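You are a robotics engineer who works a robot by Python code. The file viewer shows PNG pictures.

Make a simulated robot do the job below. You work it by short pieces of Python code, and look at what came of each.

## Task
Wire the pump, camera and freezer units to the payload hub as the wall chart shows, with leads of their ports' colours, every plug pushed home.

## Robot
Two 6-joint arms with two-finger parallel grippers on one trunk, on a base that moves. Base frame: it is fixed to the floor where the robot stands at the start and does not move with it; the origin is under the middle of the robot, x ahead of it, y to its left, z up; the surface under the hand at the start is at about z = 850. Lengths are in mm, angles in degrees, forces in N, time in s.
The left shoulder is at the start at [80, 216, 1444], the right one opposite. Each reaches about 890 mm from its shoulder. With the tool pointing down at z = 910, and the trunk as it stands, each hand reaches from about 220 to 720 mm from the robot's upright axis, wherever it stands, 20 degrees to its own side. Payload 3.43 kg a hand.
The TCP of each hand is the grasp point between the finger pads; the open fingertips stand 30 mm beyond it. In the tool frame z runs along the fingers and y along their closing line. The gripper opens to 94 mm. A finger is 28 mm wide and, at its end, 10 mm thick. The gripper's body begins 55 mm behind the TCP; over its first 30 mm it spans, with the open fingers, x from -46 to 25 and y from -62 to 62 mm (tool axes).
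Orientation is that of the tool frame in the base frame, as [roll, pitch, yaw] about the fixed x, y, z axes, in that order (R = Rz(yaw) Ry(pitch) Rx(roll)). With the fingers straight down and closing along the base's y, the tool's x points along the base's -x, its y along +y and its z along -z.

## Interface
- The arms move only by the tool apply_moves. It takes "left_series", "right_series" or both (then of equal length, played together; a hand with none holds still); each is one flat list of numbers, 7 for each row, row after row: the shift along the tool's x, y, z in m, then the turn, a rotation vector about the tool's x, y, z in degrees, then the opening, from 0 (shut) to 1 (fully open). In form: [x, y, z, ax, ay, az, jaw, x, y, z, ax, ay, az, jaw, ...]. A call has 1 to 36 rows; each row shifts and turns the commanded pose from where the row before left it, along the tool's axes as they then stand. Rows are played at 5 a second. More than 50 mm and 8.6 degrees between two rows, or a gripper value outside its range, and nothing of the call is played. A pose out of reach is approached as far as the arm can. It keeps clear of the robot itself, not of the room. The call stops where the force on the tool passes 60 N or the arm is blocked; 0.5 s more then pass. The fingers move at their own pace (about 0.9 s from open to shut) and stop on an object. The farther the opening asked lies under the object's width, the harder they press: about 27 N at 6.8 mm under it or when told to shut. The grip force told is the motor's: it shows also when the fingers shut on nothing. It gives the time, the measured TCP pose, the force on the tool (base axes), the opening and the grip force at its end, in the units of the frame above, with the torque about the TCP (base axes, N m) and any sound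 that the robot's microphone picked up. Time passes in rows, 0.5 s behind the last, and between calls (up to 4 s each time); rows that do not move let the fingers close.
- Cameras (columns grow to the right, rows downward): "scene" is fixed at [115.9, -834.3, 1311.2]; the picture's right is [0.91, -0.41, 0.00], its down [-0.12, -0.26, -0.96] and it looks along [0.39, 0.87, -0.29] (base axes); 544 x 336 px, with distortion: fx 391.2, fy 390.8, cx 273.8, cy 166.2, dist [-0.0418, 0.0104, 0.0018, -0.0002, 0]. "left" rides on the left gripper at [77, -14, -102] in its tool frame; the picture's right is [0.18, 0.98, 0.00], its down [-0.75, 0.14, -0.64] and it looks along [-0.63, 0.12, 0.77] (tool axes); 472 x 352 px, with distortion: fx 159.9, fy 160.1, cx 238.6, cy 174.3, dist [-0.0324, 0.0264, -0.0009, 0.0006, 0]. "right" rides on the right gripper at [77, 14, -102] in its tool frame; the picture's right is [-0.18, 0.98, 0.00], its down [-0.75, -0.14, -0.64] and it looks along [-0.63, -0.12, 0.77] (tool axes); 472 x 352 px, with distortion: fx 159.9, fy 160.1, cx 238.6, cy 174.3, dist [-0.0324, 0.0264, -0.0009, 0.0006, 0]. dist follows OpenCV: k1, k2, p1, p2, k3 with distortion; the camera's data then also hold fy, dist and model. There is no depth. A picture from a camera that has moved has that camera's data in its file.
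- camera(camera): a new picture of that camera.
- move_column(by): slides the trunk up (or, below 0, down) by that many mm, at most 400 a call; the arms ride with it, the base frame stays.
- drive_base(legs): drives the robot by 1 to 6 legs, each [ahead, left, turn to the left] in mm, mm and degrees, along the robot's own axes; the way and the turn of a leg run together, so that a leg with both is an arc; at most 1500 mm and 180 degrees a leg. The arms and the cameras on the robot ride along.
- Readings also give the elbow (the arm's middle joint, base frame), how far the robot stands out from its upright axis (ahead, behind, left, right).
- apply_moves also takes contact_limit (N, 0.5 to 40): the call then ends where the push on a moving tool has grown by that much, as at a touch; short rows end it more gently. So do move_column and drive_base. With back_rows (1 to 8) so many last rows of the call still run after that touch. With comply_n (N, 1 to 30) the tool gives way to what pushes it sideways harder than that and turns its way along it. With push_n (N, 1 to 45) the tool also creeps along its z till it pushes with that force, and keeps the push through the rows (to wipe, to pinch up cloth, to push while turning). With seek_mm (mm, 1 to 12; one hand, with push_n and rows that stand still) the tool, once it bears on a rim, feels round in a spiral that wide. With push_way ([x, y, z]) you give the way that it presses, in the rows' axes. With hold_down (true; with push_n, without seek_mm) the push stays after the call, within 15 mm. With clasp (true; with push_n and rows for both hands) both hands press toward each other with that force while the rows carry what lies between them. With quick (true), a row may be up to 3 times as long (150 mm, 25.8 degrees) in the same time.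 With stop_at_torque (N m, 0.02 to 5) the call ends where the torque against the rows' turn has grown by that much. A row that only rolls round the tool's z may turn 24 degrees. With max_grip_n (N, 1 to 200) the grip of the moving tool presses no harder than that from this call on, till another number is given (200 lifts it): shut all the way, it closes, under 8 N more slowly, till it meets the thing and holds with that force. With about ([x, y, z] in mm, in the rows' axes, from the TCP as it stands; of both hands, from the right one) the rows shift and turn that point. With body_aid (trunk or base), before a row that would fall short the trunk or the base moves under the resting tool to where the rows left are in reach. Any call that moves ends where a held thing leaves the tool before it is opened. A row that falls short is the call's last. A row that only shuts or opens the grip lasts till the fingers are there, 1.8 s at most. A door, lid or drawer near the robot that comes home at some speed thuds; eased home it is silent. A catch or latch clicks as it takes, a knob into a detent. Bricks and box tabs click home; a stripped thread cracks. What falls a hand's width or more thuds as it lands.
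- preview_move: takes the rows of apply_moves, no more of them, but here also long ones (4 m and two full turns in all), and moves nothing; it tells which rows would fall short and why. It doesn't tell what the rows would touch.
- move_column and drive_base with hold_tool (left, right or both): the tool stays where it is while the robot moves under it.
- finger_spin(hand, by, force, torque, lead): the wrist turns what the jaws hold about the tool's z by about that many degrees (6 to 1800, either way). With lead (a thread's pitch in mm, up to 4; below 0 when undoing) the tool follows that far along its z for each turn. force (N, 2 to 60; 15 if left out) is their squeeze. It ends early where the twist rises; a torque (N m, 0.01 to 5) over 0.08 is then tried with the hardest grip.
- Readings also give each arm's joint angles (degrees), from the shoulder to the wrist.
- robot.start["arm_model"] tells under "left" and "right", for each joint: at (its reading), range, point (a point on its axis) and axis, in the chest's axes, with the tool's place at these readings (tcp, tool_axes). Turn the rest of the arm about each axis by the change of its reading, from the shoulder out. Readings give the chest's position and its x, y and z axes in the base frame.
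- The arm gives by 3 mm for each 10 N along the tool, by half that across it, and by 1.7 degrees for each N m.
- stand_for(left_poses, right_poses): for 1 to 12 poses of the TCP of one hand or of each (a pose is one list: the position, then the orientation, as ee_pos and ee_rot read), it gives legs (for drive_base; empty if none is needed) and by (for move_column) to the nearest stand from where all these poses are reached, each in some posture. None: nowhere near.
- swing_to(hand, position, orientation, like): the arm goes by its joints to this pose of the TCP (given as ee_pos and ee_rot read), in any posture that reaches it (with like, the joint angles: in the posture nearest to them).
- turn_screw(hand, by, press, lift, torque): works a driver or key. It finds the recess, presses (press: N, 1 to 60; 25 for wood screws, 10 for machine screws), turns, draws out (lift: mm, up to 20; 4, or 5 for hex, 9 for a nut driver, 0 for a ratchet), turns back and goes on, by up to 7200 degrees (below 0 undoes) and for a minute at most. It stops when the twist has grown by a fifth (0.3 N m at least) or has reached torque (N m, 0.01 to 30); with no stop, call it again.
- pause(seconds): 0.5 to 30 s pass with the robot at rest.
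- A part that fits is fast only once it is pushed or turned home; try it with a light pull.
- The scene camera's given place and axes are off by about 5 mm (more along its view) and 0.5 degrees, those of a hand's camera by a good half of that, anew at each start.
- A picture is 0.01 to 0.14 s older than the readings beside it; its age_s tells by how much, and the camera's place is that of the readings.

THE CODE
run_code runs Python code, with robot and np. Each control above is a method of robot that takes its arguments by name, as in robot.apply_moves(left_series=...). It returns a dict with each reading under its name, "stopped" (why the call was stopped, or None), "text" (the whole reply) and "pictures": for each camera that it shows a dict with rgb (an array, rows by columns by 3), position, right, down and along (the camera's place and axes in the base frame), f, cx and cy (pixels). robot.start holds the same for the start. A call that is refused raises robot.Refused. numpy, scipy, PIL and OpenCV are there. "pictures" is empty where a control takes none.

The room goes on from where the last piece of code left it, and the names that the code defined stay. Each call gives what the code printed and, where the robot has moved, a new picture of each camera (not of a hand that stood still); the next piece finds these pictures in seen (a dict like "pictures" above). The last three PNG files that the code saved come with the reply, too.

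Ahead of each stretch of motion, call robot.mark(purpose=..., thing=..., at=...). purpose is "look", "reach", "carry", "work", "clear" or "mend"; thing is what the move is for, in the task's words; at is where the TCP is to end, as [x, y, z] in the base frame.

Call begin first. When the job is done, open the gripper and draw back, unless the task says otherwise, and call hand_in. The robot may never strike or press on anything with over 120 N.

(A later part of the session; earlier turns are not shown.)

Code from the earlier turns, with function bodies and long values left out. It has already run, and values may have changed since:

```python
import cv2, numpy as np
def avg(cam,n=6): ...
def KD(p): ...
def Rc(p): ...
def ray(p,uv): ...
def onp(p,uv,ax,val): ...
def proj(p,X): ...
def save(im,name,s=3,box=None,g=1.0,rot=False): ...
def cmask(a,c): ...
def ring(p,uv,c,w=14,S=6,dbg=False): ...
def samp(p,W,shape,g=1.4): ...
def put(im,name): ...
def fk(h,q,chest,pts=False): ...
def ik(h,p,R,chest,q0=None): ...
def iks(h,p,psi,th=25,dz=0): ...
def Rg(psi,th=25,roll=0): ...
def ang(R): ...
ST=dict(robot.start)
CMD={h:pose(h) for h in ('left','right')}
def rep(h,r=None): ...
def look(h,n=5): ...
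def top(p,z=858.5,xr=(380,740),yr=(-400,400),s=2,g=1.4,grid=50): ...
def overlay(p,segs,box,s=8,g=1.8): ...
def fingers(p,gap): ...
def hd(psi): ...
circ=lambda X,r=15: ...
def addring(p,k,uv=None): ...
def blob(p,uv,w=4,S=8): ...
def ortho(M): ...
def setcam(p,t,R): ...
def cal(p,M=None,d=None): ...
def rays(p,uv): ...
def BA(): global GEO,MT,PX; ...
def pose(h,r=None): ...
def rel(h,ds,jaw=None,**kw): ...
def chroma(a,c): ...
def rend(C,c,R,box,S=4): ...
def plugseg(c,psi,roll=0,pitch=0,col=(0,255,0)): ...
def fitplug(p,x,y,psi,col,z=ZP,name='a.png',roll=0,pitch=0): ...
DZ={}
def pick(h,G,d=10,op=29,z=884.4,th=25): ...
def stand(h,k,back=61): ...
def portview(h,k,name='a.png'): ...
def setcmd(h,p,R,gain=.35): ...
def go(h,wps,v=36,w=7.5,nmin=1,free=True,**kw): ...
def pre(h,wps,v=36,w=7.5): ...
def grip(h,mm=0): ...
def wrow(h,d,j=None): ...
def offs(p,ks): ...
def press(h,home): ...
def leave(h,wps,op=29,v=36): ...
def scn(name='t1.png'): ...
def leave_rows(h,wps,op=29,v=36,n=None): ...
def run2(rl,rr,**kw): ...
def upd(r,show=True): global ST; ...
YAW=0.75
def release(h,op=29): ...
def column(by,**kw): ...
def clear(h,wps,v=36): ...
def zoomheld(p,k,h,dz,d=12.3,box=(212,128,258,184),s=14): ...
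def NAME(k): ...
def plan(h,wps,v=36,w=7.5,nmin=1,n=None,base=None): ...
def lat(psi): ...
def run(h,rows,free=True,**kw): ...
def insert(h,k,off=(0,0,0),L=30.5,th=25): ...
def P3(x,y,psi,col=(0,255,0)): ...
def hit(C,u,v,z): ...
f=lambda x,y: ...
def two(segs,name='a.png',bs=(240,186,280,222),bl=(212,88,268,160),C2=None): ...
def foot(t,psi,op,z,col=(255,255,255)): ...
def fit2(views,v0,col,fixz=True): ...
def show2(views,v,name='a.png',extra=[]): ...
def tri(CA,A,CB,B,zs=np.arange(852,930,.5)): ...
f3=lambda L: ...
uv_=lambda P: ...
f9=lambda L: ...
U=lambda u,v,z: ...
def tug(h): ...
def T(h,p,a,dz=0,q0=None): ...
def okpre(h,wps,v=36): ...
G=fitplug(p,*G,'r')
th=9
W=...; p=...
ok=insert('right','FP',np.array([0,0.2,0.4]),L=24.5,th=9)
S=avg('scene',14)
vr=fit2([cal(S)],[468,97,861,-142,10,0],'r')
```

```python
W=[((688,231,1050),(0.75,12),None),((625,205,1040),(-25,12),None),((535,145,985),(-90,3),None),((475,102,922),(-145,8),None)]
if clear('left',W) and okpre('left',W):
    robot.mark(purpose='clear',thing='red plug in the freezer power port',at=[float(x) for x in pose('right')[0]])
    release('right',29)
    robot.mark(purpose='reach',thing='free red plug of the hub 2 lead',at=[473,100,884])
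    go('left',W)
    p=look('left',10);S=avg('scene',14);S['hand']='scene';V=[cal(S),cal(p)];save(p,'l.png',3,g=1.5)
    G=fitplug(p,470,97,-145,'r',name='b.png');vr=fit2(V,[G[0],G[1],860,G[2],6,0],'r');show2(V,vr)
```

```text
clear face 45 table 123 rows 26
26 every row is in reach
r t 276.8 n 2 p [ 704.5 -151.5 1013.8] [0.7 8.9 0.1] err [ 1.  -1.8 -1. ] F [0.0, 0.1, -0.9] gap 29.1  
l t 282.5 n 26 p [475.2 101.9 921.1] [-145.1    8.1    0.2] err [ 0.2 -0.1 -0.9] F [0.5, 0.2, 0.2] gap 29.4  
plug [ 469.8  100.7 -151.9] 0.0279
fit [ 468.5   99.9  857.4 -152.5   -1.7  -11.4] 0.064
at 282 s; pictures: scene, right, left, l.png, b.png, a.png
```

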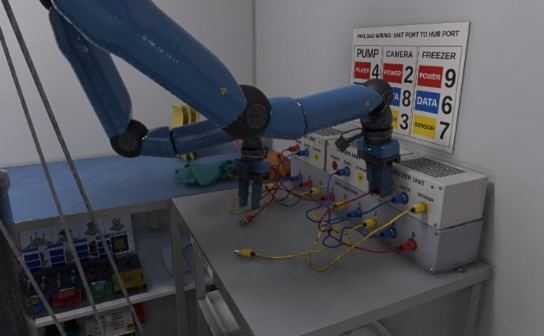

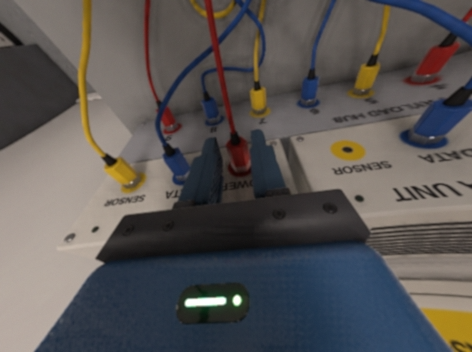

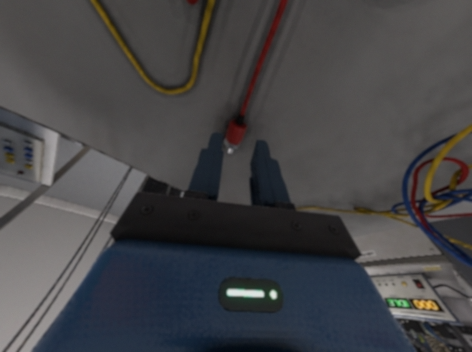

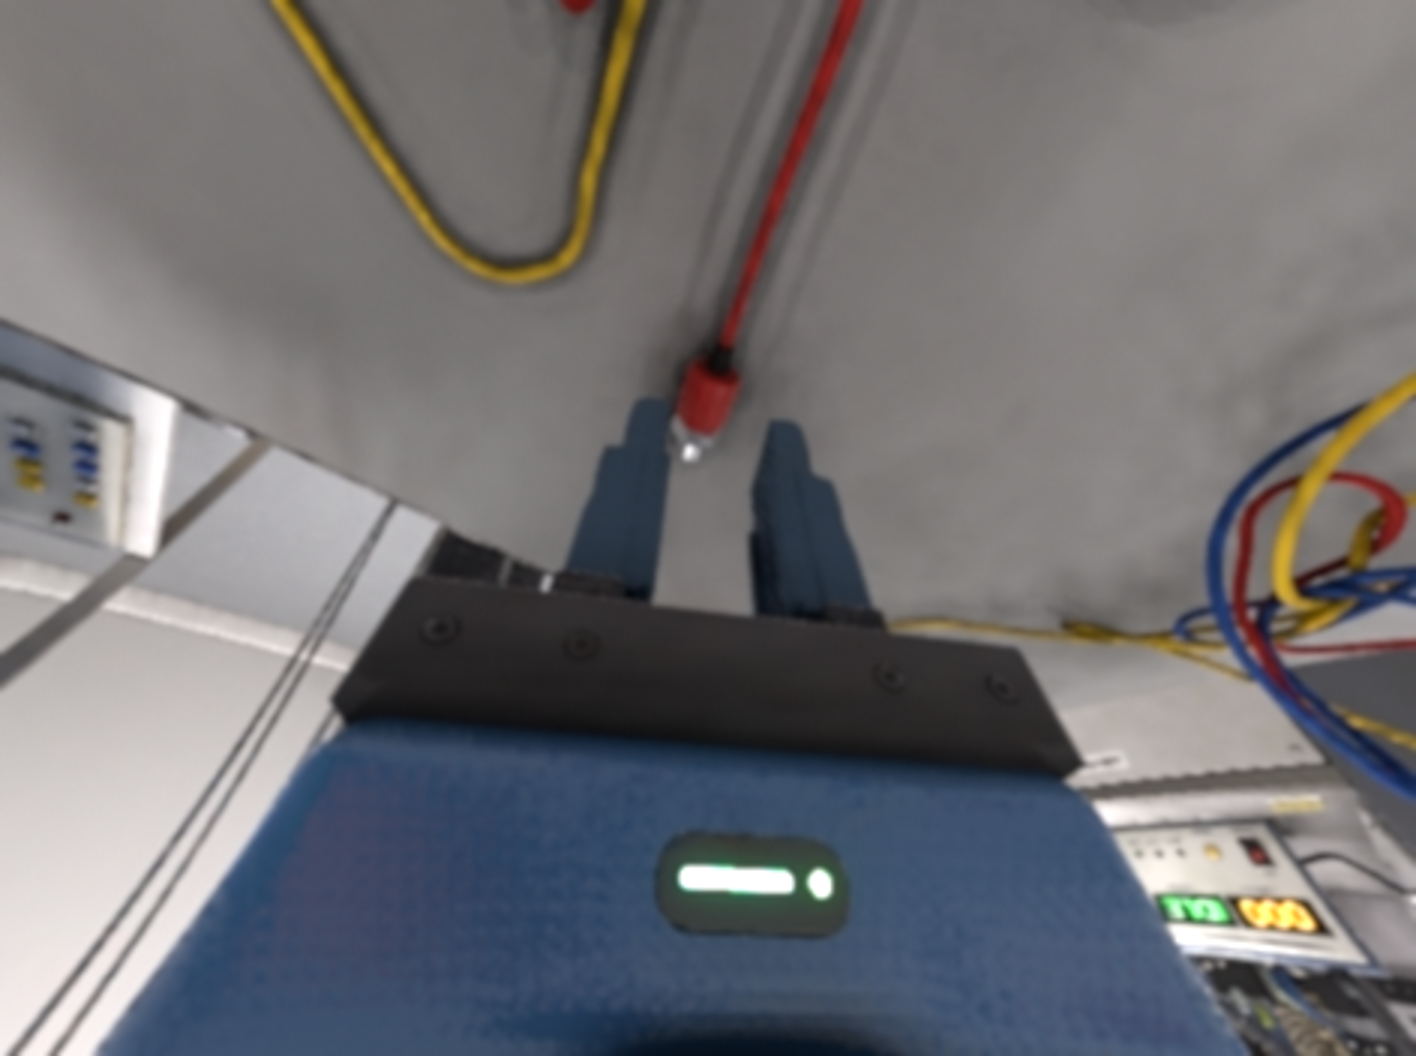

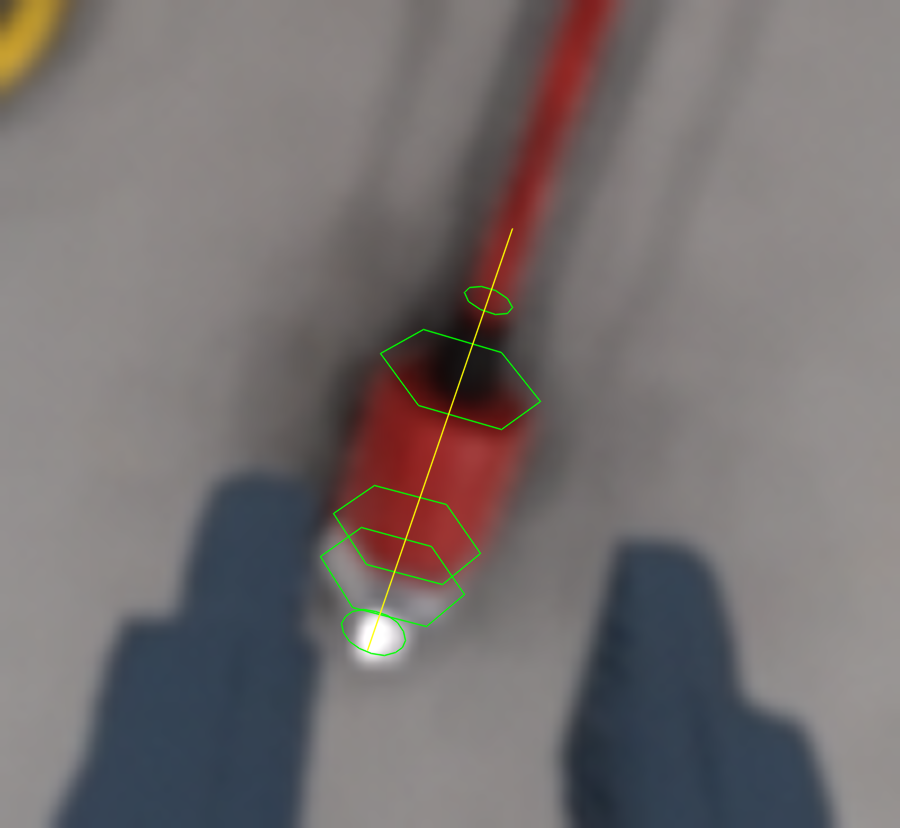

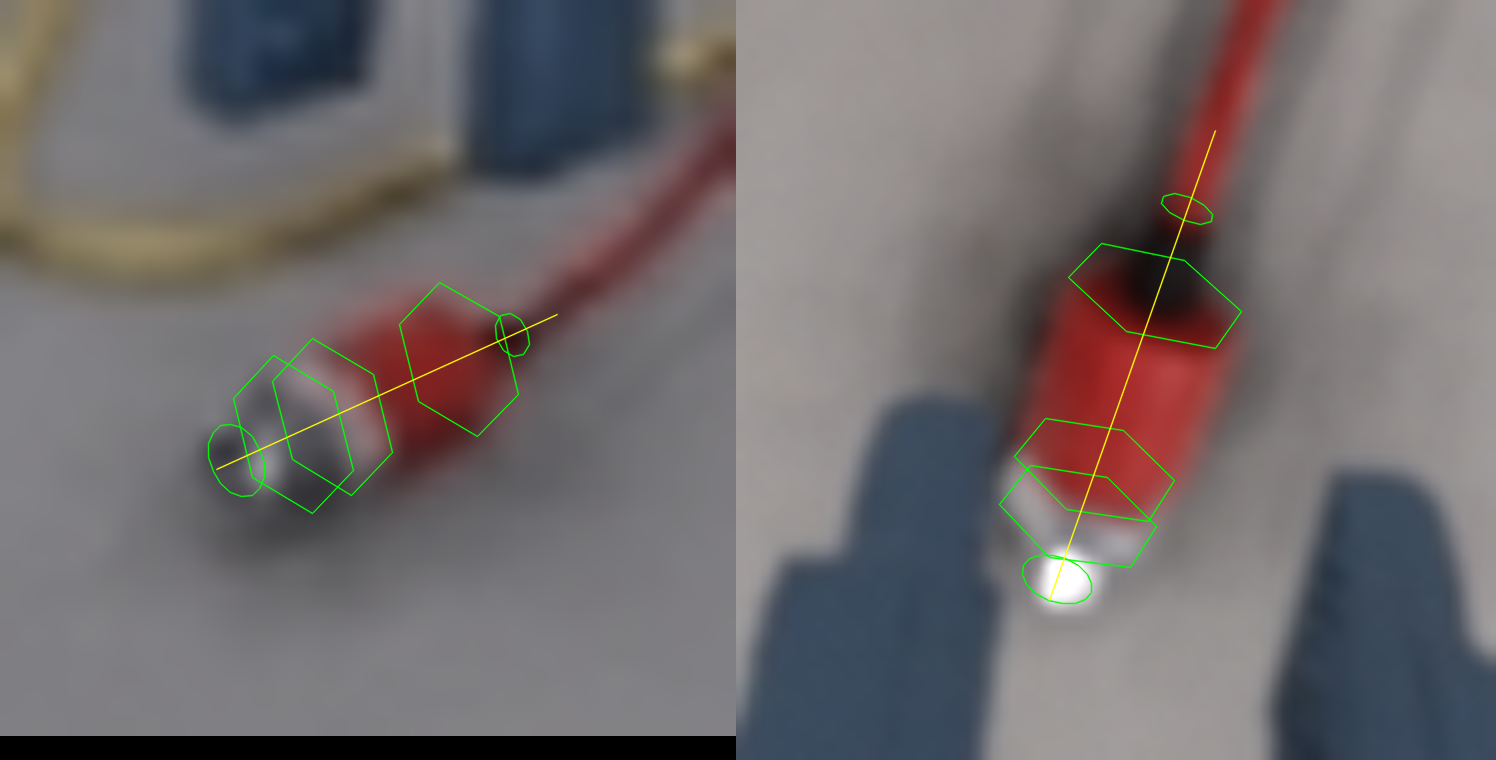

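```python
th=12;ok=pick('left',np.array([469.5,100.5,-151.0]),d=4.5,z=883.8,th=th);print(ok)
p=look('left');put(zoomheld(p,'CP','left',DZ['left'],d=6.5,box=(205,115,275,185),s=11),'b.png')
if ok:
    s=stand('left','CP',57)
    W=[((482,102,914),(-147,9),None),((530,95,965),(-100,3),None),((595,82,1005),(-40,9),None),((645,72,1016),(-4,th),None),(s+[0,0,1],(YAW,th),None)]
    if clear('left',W) and okpre('left',W,v=30):
        robot.mark(purpose='carry',thing='red plug to the camera power port',at=[float(x) for x in s])
        go('left',W,v=30)
        p=portview('left','CP');off=offs(p,['PS','CS']);print(off);put(zoomheld(p,'CP','left',DZ['left'],d=6.5,box=(205,115,275,185),s=11),'b.png')
        S=avg('scene',10);S['hand']='scene';save(S,'s.png',7,box=(200,140,430,295),g=1.5)
```

```text
l t 283.6 n 4 p [473.1 102.7 884.5] [-151.2   12.1   -0.3] err [-0.4  0.   0.7] F [-0.1, 0.3, -0.3] gap 29.4  
l t 284.4 n 1 p [473.  102.7 884.9] [-151.3   12.1   -0.3] err [-0.3 -0.   0.9] F [-0.3, -1.1, 0.2] gap 18.4  
  dz 26.2
True
clear face 42 table 94 rows 22
23 every row is in reach
l t 289.5 n 23 p [ 668.8   70.3 1016.9] [ 0.8 12.2 -0.2] err [-0.2  0.4  0.5] F [0.1, 0.2, -0.2] gap 18.3  
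  ring PS [0.73, 0.05] 13.5
  ring CS [0.56, -0.09] 13.5
[ 0.   0.6 -0. ]
at 289 s; pictures: scene, left, a.png, b.png, s.png
```

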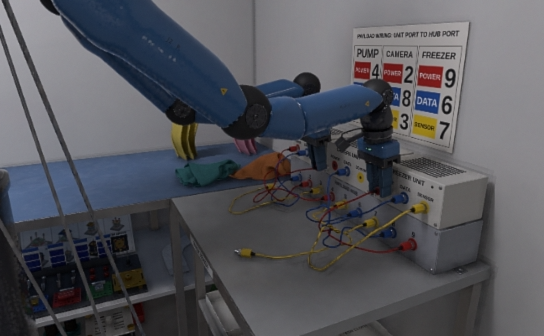

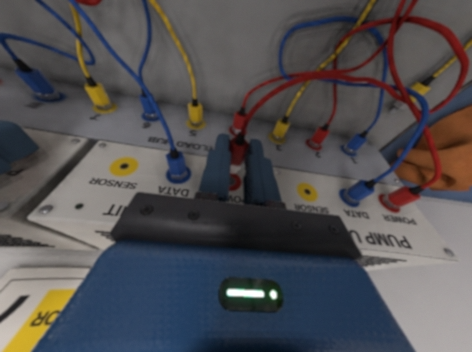

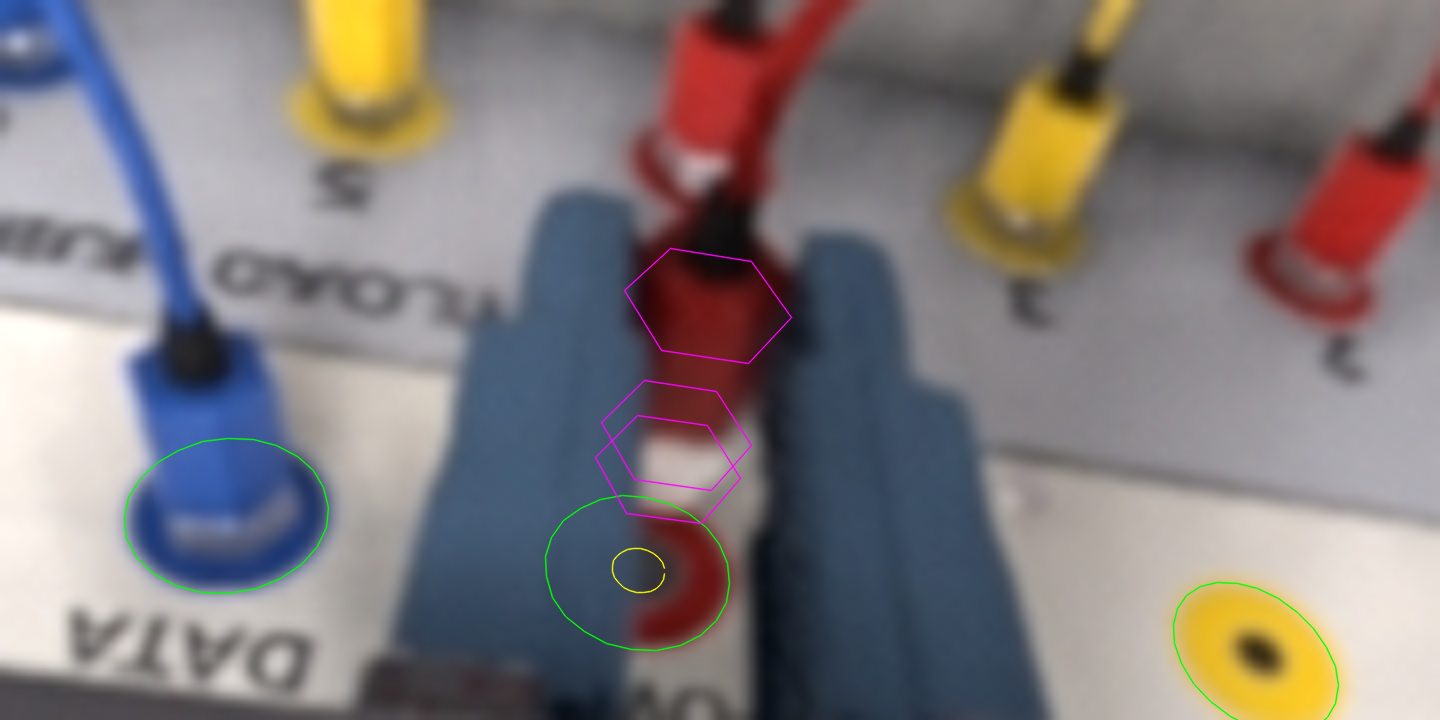

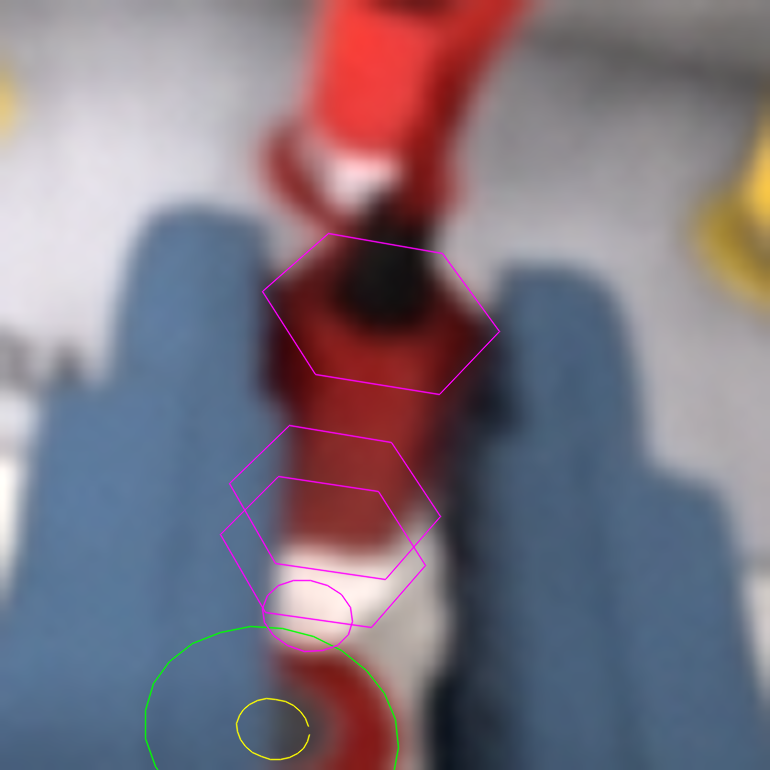

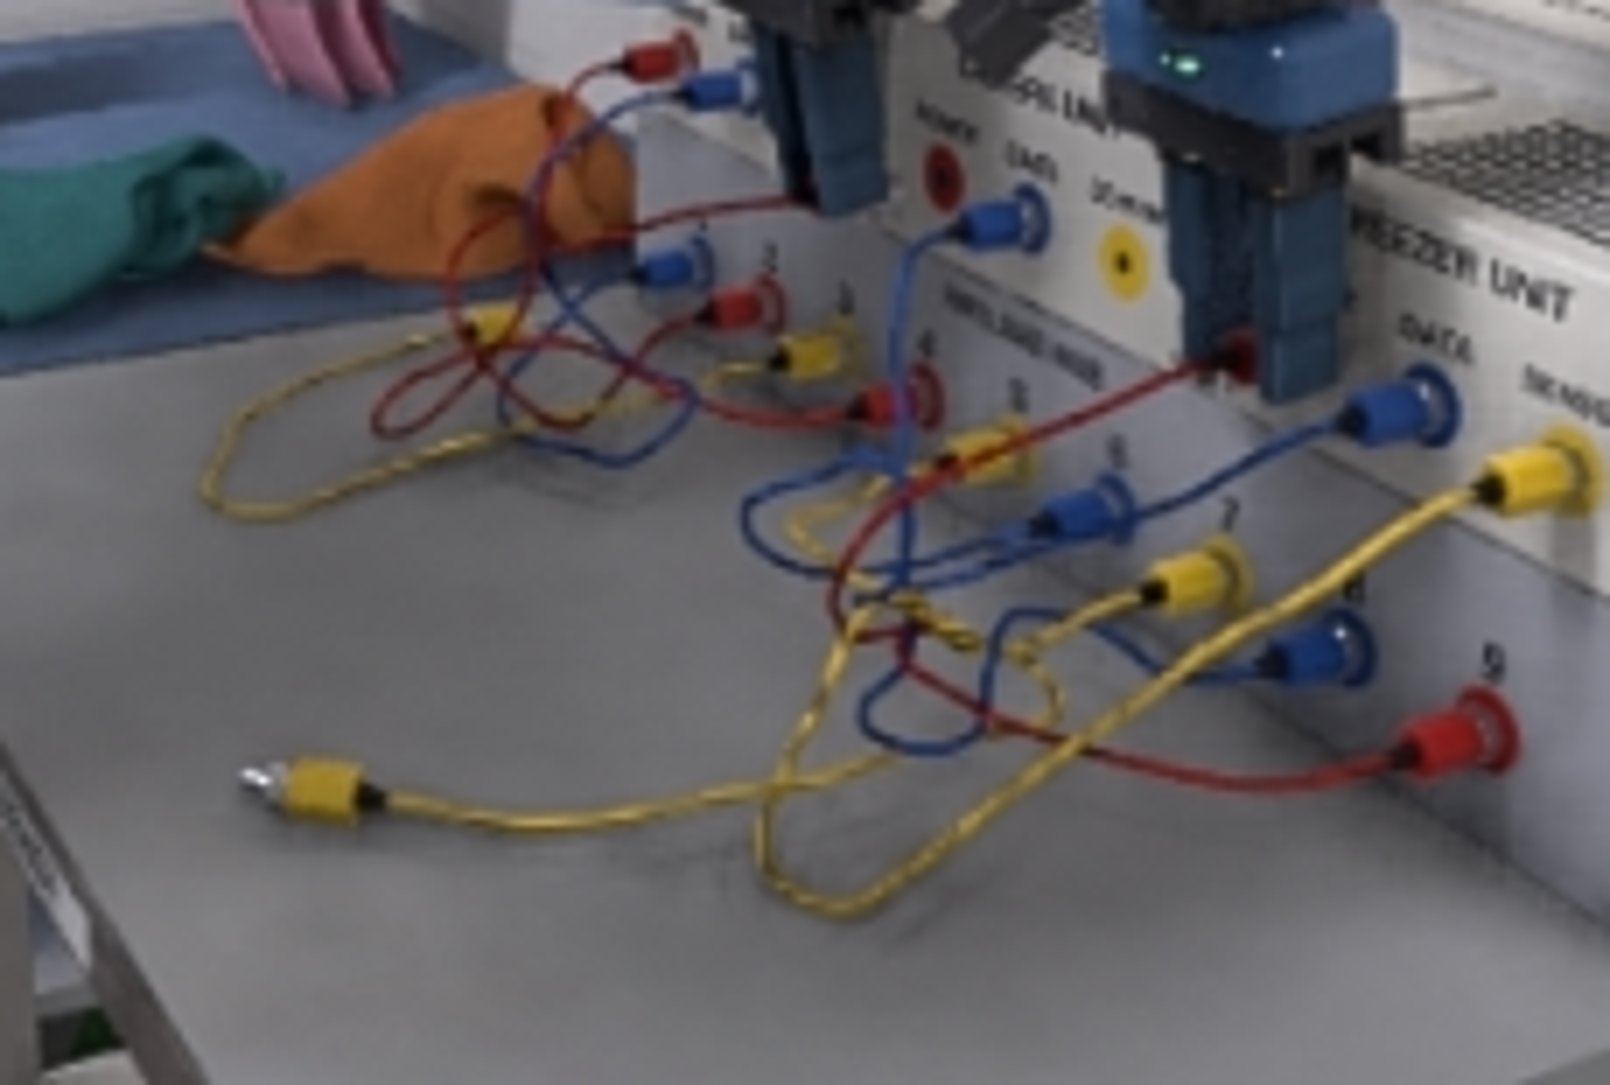

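```python
p_cp=p
ok=insert('left','CP',np.array([0,0.5,0.0]),L=24.5,th=12);print(ok)
p=look('left',10);save(p,'l.png',6,box=(250,0,472,220),g=1.7)
put(top(cal(p_cp),xr=(540,740),yr=(150,400),s=5,g=1.8,grid=20),'t1.png')
G=fitplug(p_cp,628,310,10,'y',name='a.png')
```

```text
l t 290.4 n 3 p [ 685.2   71.7 1017. ] [ 0.8 12.2 -0.3] err [-0.3  1.   0.5] F [0.5, -0.4, -0.2] gap 18.3  
l t 292.0 n 6 p [ 694.4   70.2 1016.3] [ 0.5 11.6  0.1] err [-2.6 -0.5 -0.1] F [-3.2, -0.3, 0.1] gap 18.3  
l t 293.6 n 7 p [ 701.5   69.6 1016.5] [ 0.6 11.   0.2] err [-7.  -1.3  0.1] F [-16.5, -0.3, -0.5] gap 18.3 ['heard: snap'] 
  depth vs home 0.0
l t 294.7 n 4 p [ 700.1   69.6 1016.2] [ 0.5 12.3  0. ] err [ 3.9 -1.1 -0.3] F [7.6, -2.5, -2.6] gap 18.3  
  pull 7.6 moved -1.4
True
plug [631.5 309.6  -3.6] 0.1409
at 295 s; pictures: scene, left, l.png, t1.png, a.png
```

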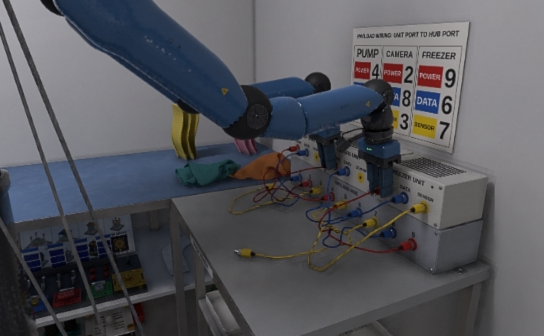

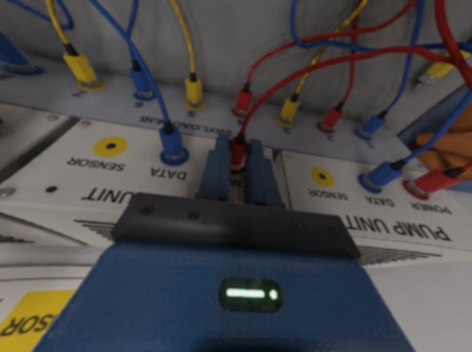

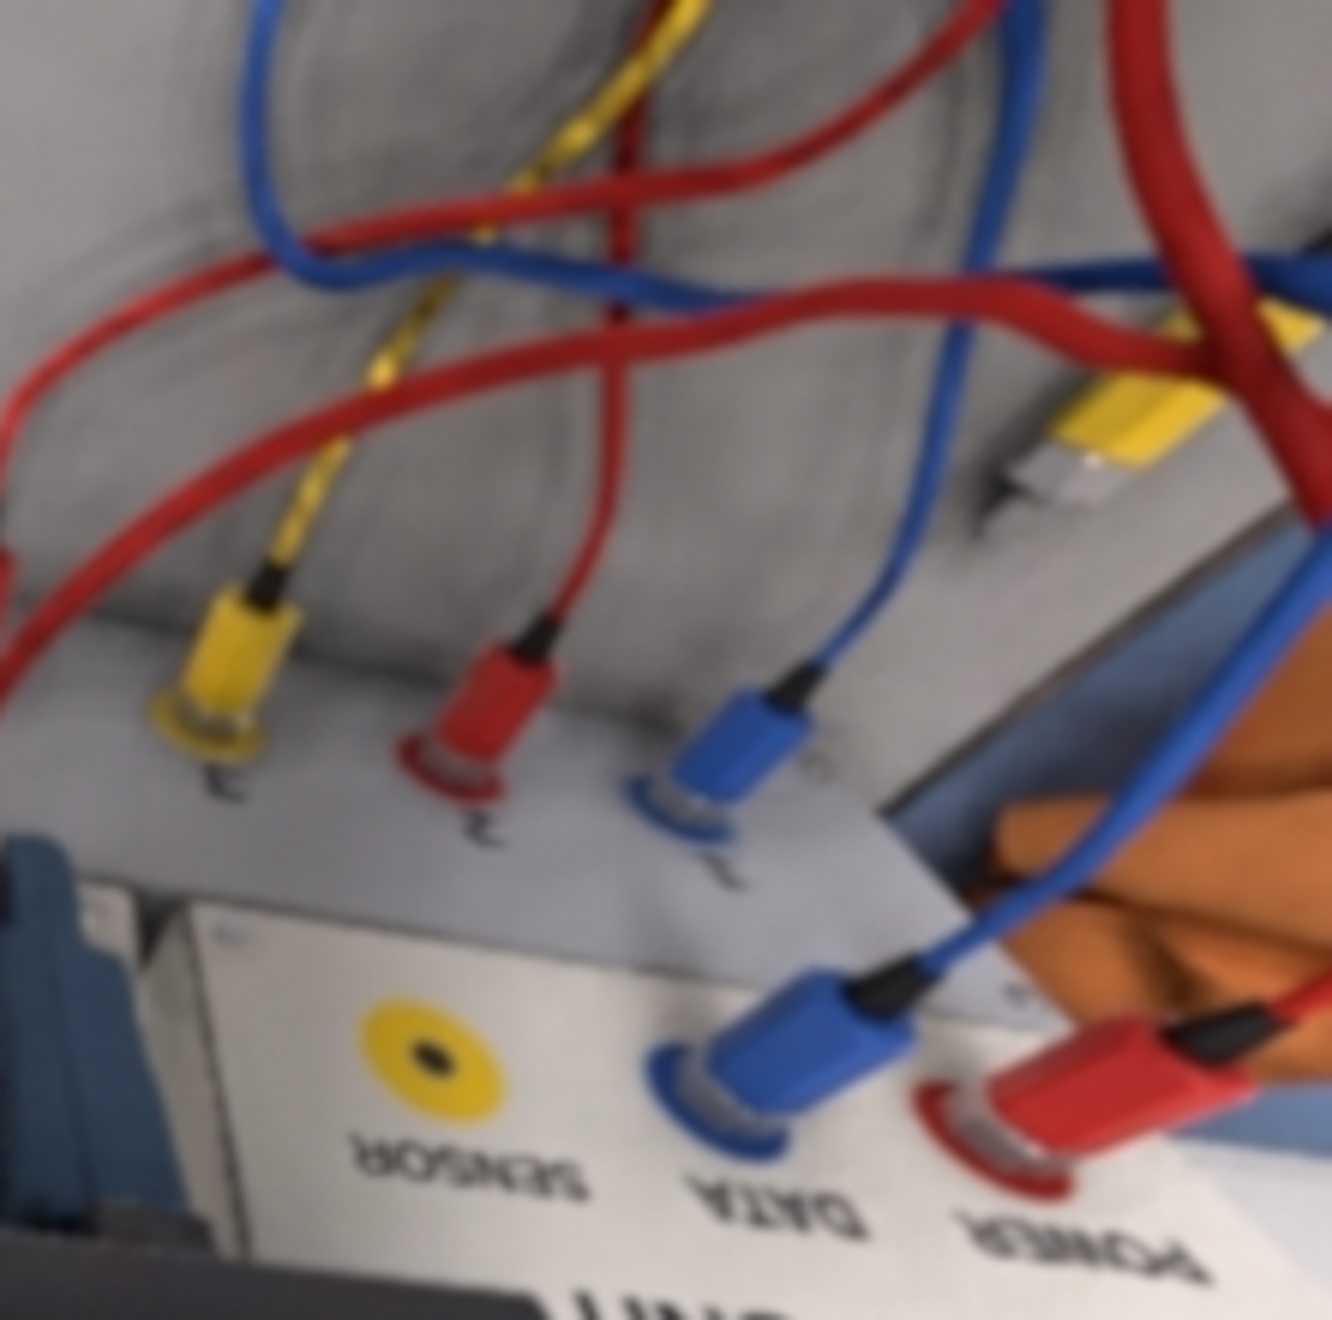

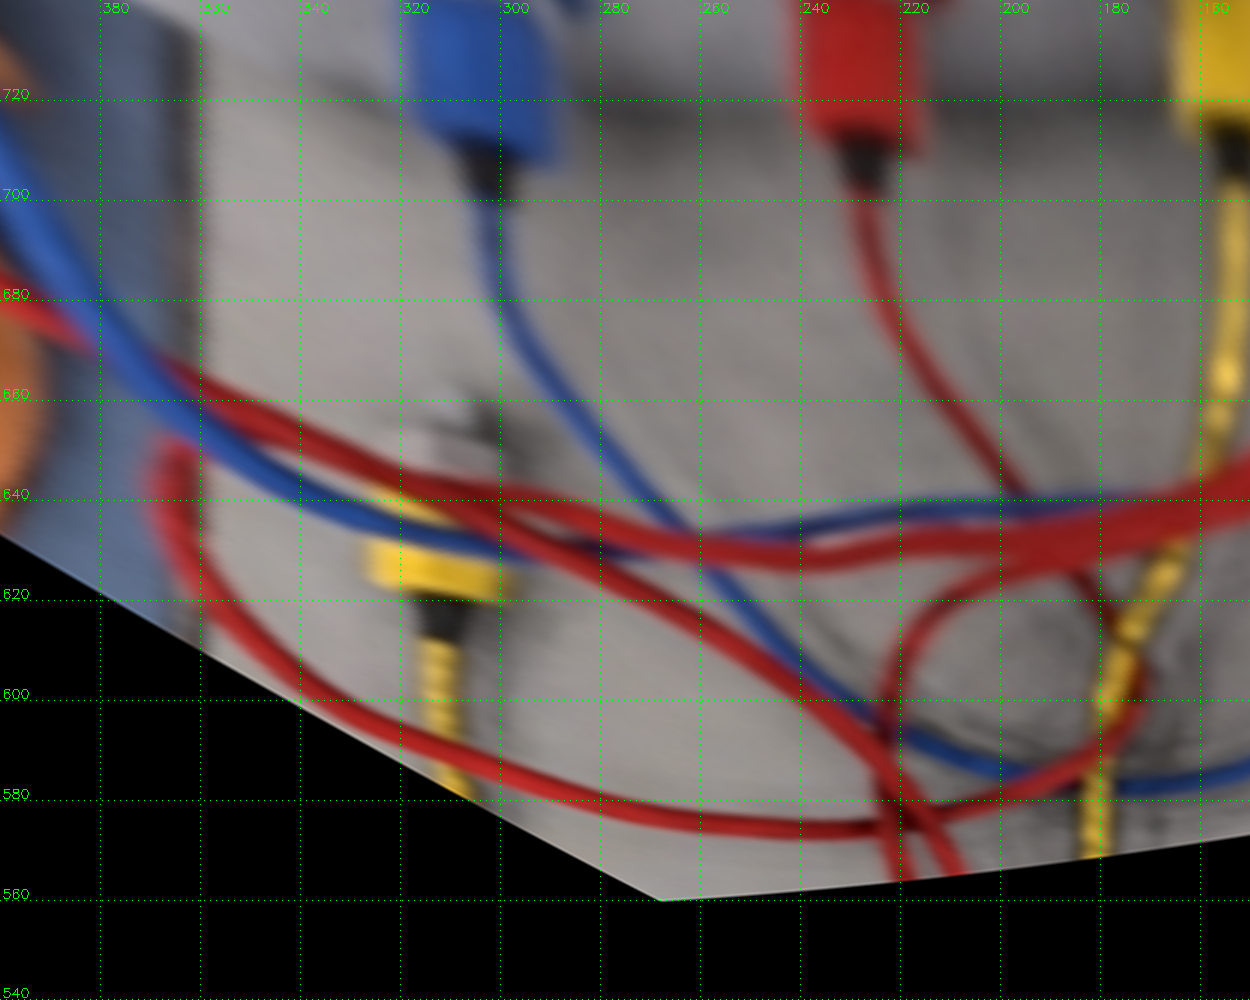

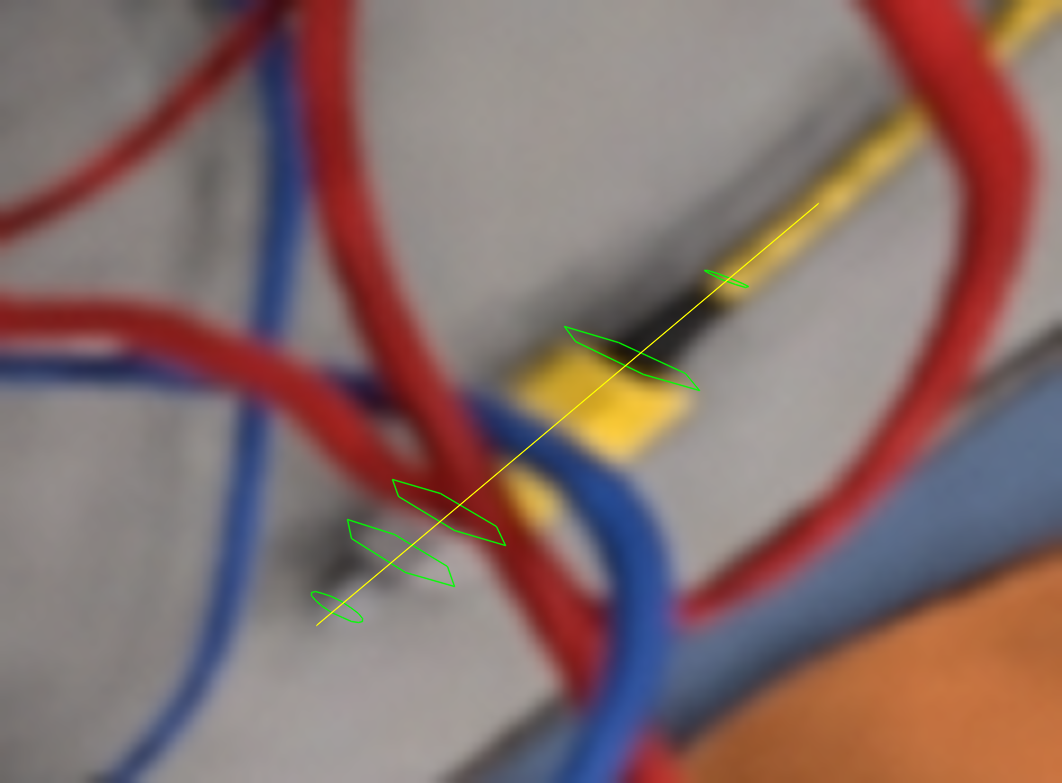

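```python
S=avg('scene',16);S['hand']='scene';CS_=cal(S);p=look('left',10);CL=cal(p)
save(S,'s.png',14,box=(225,138,335,220),g=1.7);save(p,'l.png',9,box=(340,0,472,200),g=1.9)
```

```text
at 295 s; pictures: s.png, l.png
```

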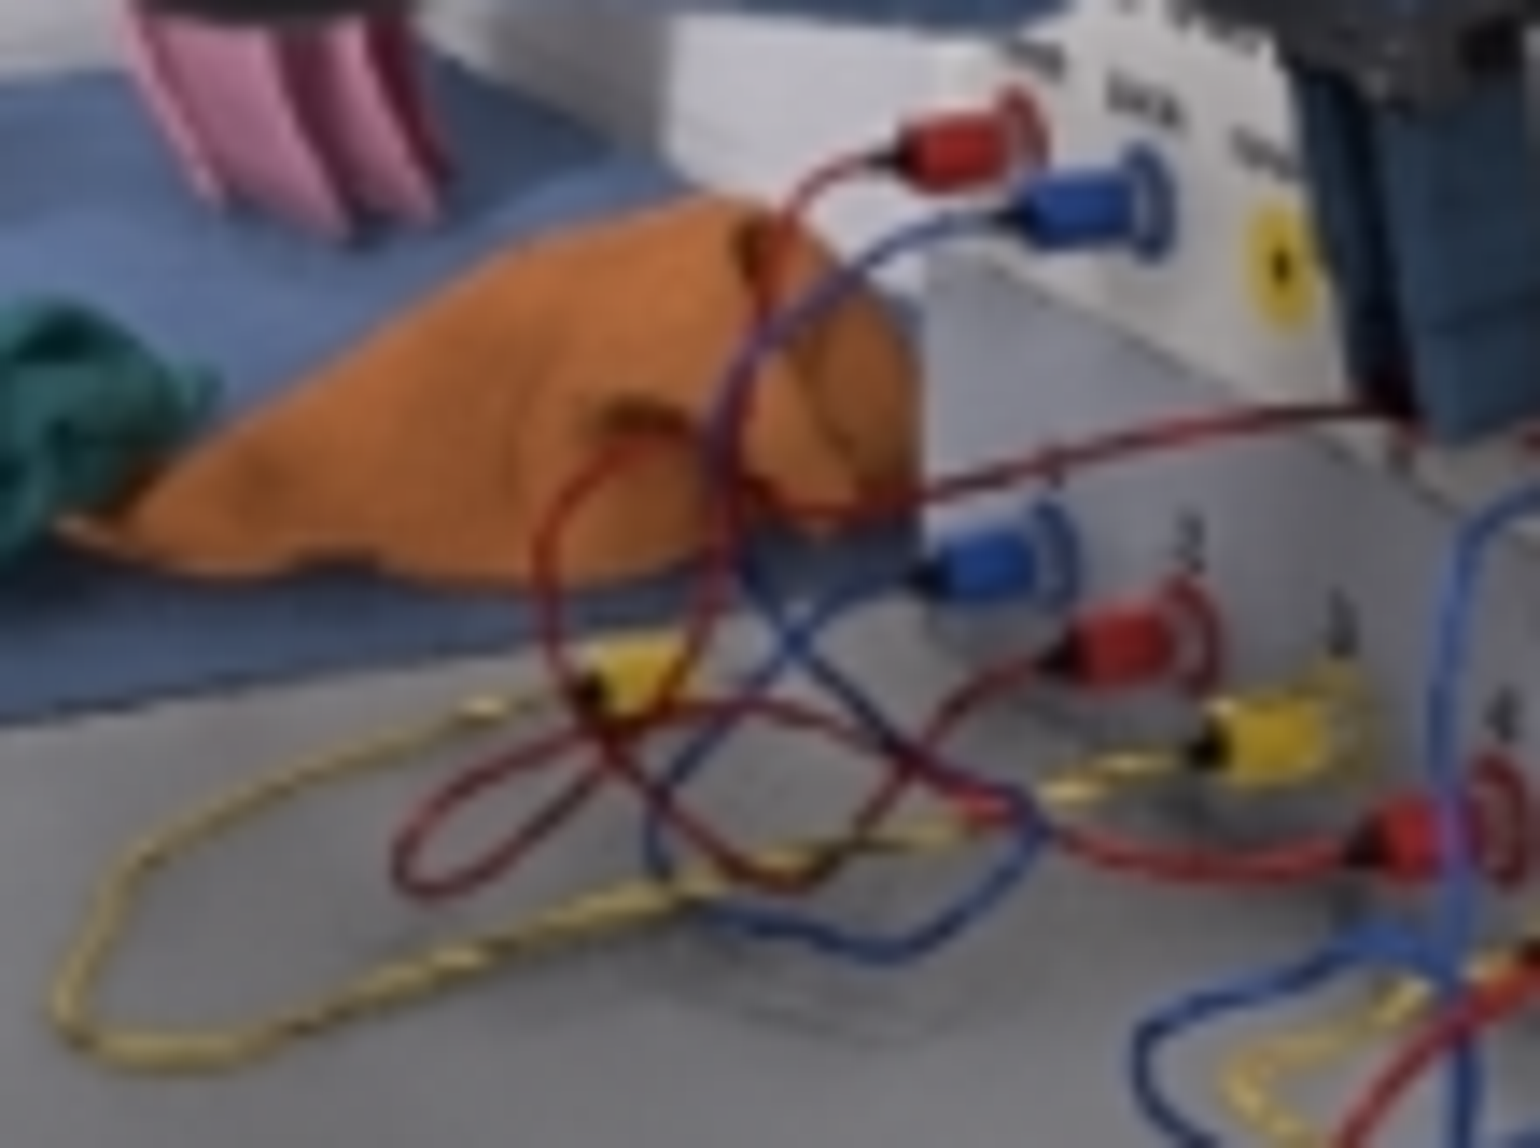

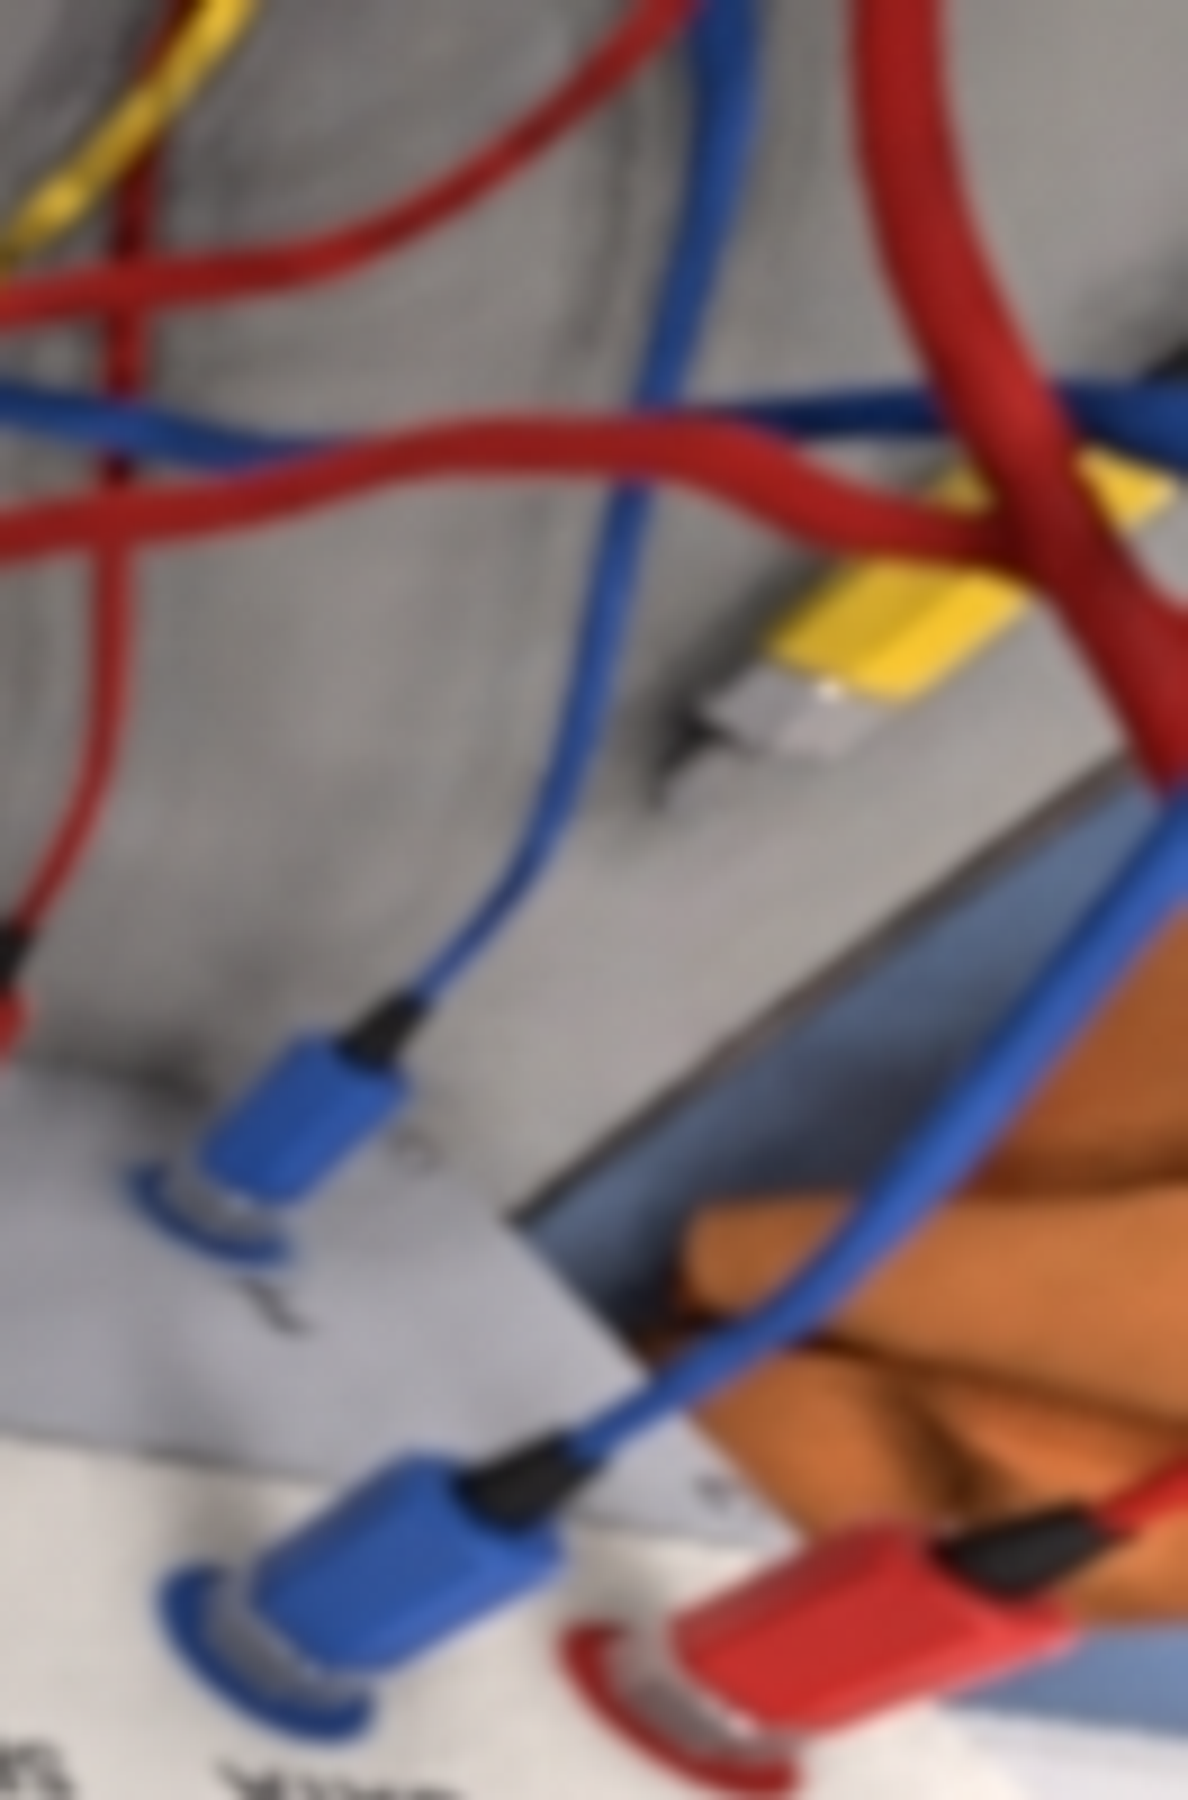

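```python
f14=lambda L:[(225+x/14-.5,138+y/14-.5) for x,y in L]
Ccp=cal(p_cp);zs=np.arange(860,1000,.5)
def topline(L): return proj(Ccp,np.array([(x,y,858.5) for x,y in L]))
loop=tri(CS_,f14([(600,740),(560,670),(540,560),(580,485),(650,435),(700,440)]),Ccp,topline([(575,220),(576,260),(586,300),(600,340),(620,359),(640,366),(650,364)]),zs)
r1=tri(CS_,f14([(860,162),(790,215),(765,300),(735,420),(725,560),(700,660),(640,730)]),Ccp,topline([(760,560),(680,400),(660,355),(640,310),(620,268),(600,240),(580,218),(562,206)]),zs)
print(loop.round(0),r1.round(0),sep='\n')
G=fitplug(p,632,310,-3,'y',name='a.png')
```

```text
[[574. 204. 888.   0.]
 [575. 228. 897.   0.]
 [600. 298. 898.   0.]
 [594. 260. 929.   0.]
 [613. 263. 938.   0.]
 [572. 148. 974.   1.]]
[[ 680.  291.  989.   28.]
 [ 627.  219. 1000.    3.]
 [ 622.  221.  980.    0.]
 [ 628.  248.  944.    0.]
 [ 607.  209.  924.    2.]
 [ 614.  238.  890.    2.]
 [ 582.  200.  891.    0.]]
plug [632.6 308.   -9.9] 0.0672
at 295 s; pictures: a.png
```

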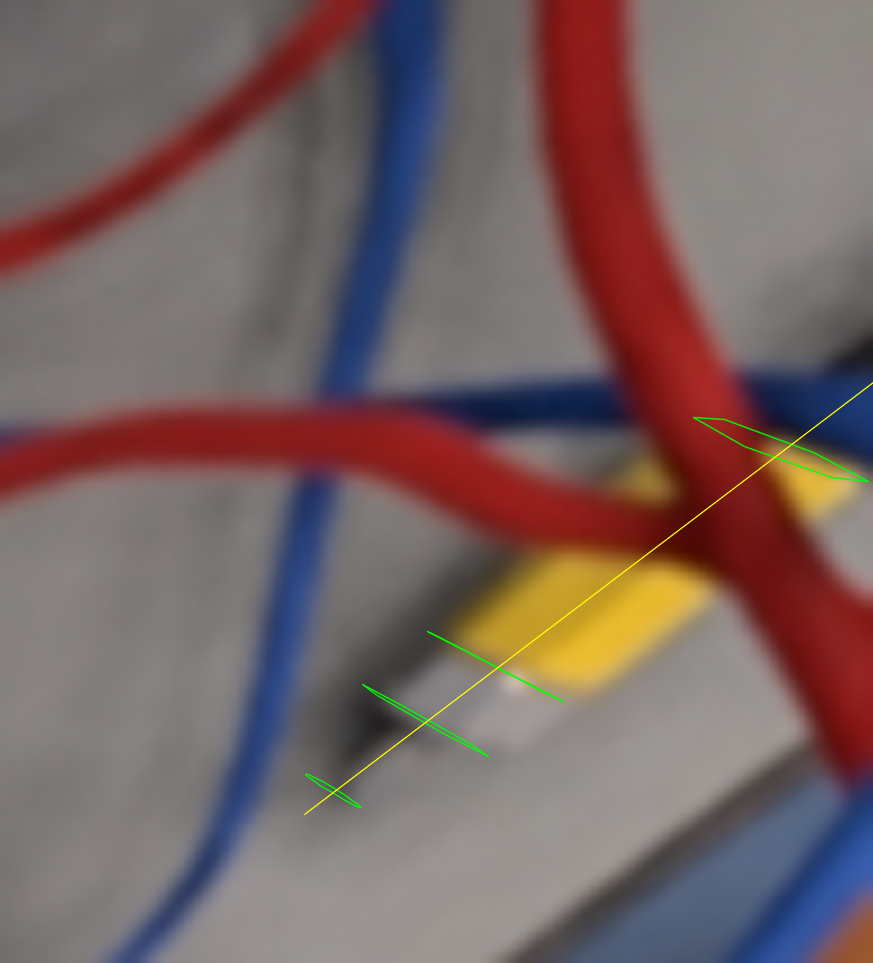

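```python
W=[((690,70,1052),(0.75,13),29),((610,150,1062),(0,18),None),((555,270,1035),(-3,24),None),((560,322,975),(-6,26),None),((603,315,922),(-7,27),None)]
if clear('left',W) and okpre('left',W):
    robot.mark(purpose='reach',thing='free yellow plug of the hub 3 lead',at=[622,310,884])
    leave('left',W)
    p=look('left',10);save(p,'l.png',3,g=1.5);GY=fitplug(p,632,308,-7,'y',name='a.png')
    S=avg('scene',10);S['hand']='scene';save(S,'s.png',7,box=(200,140,430,295),g=1.5)
```

```text
clear face 46 table 98 rows 14
14 every row is in reach
l t 298.8 n 16 p [603.9 313.8 921.8] [-7.1 26.9 -0. ] err [ 0.9 -1.2 -0.2] F [-0.6, -0.4, -1.0] gap 29.4  
plug [629.4 310.5  -1.9] 0.0495
at 299 s; pictures: scene, left, l.png, a.png, s.png
```

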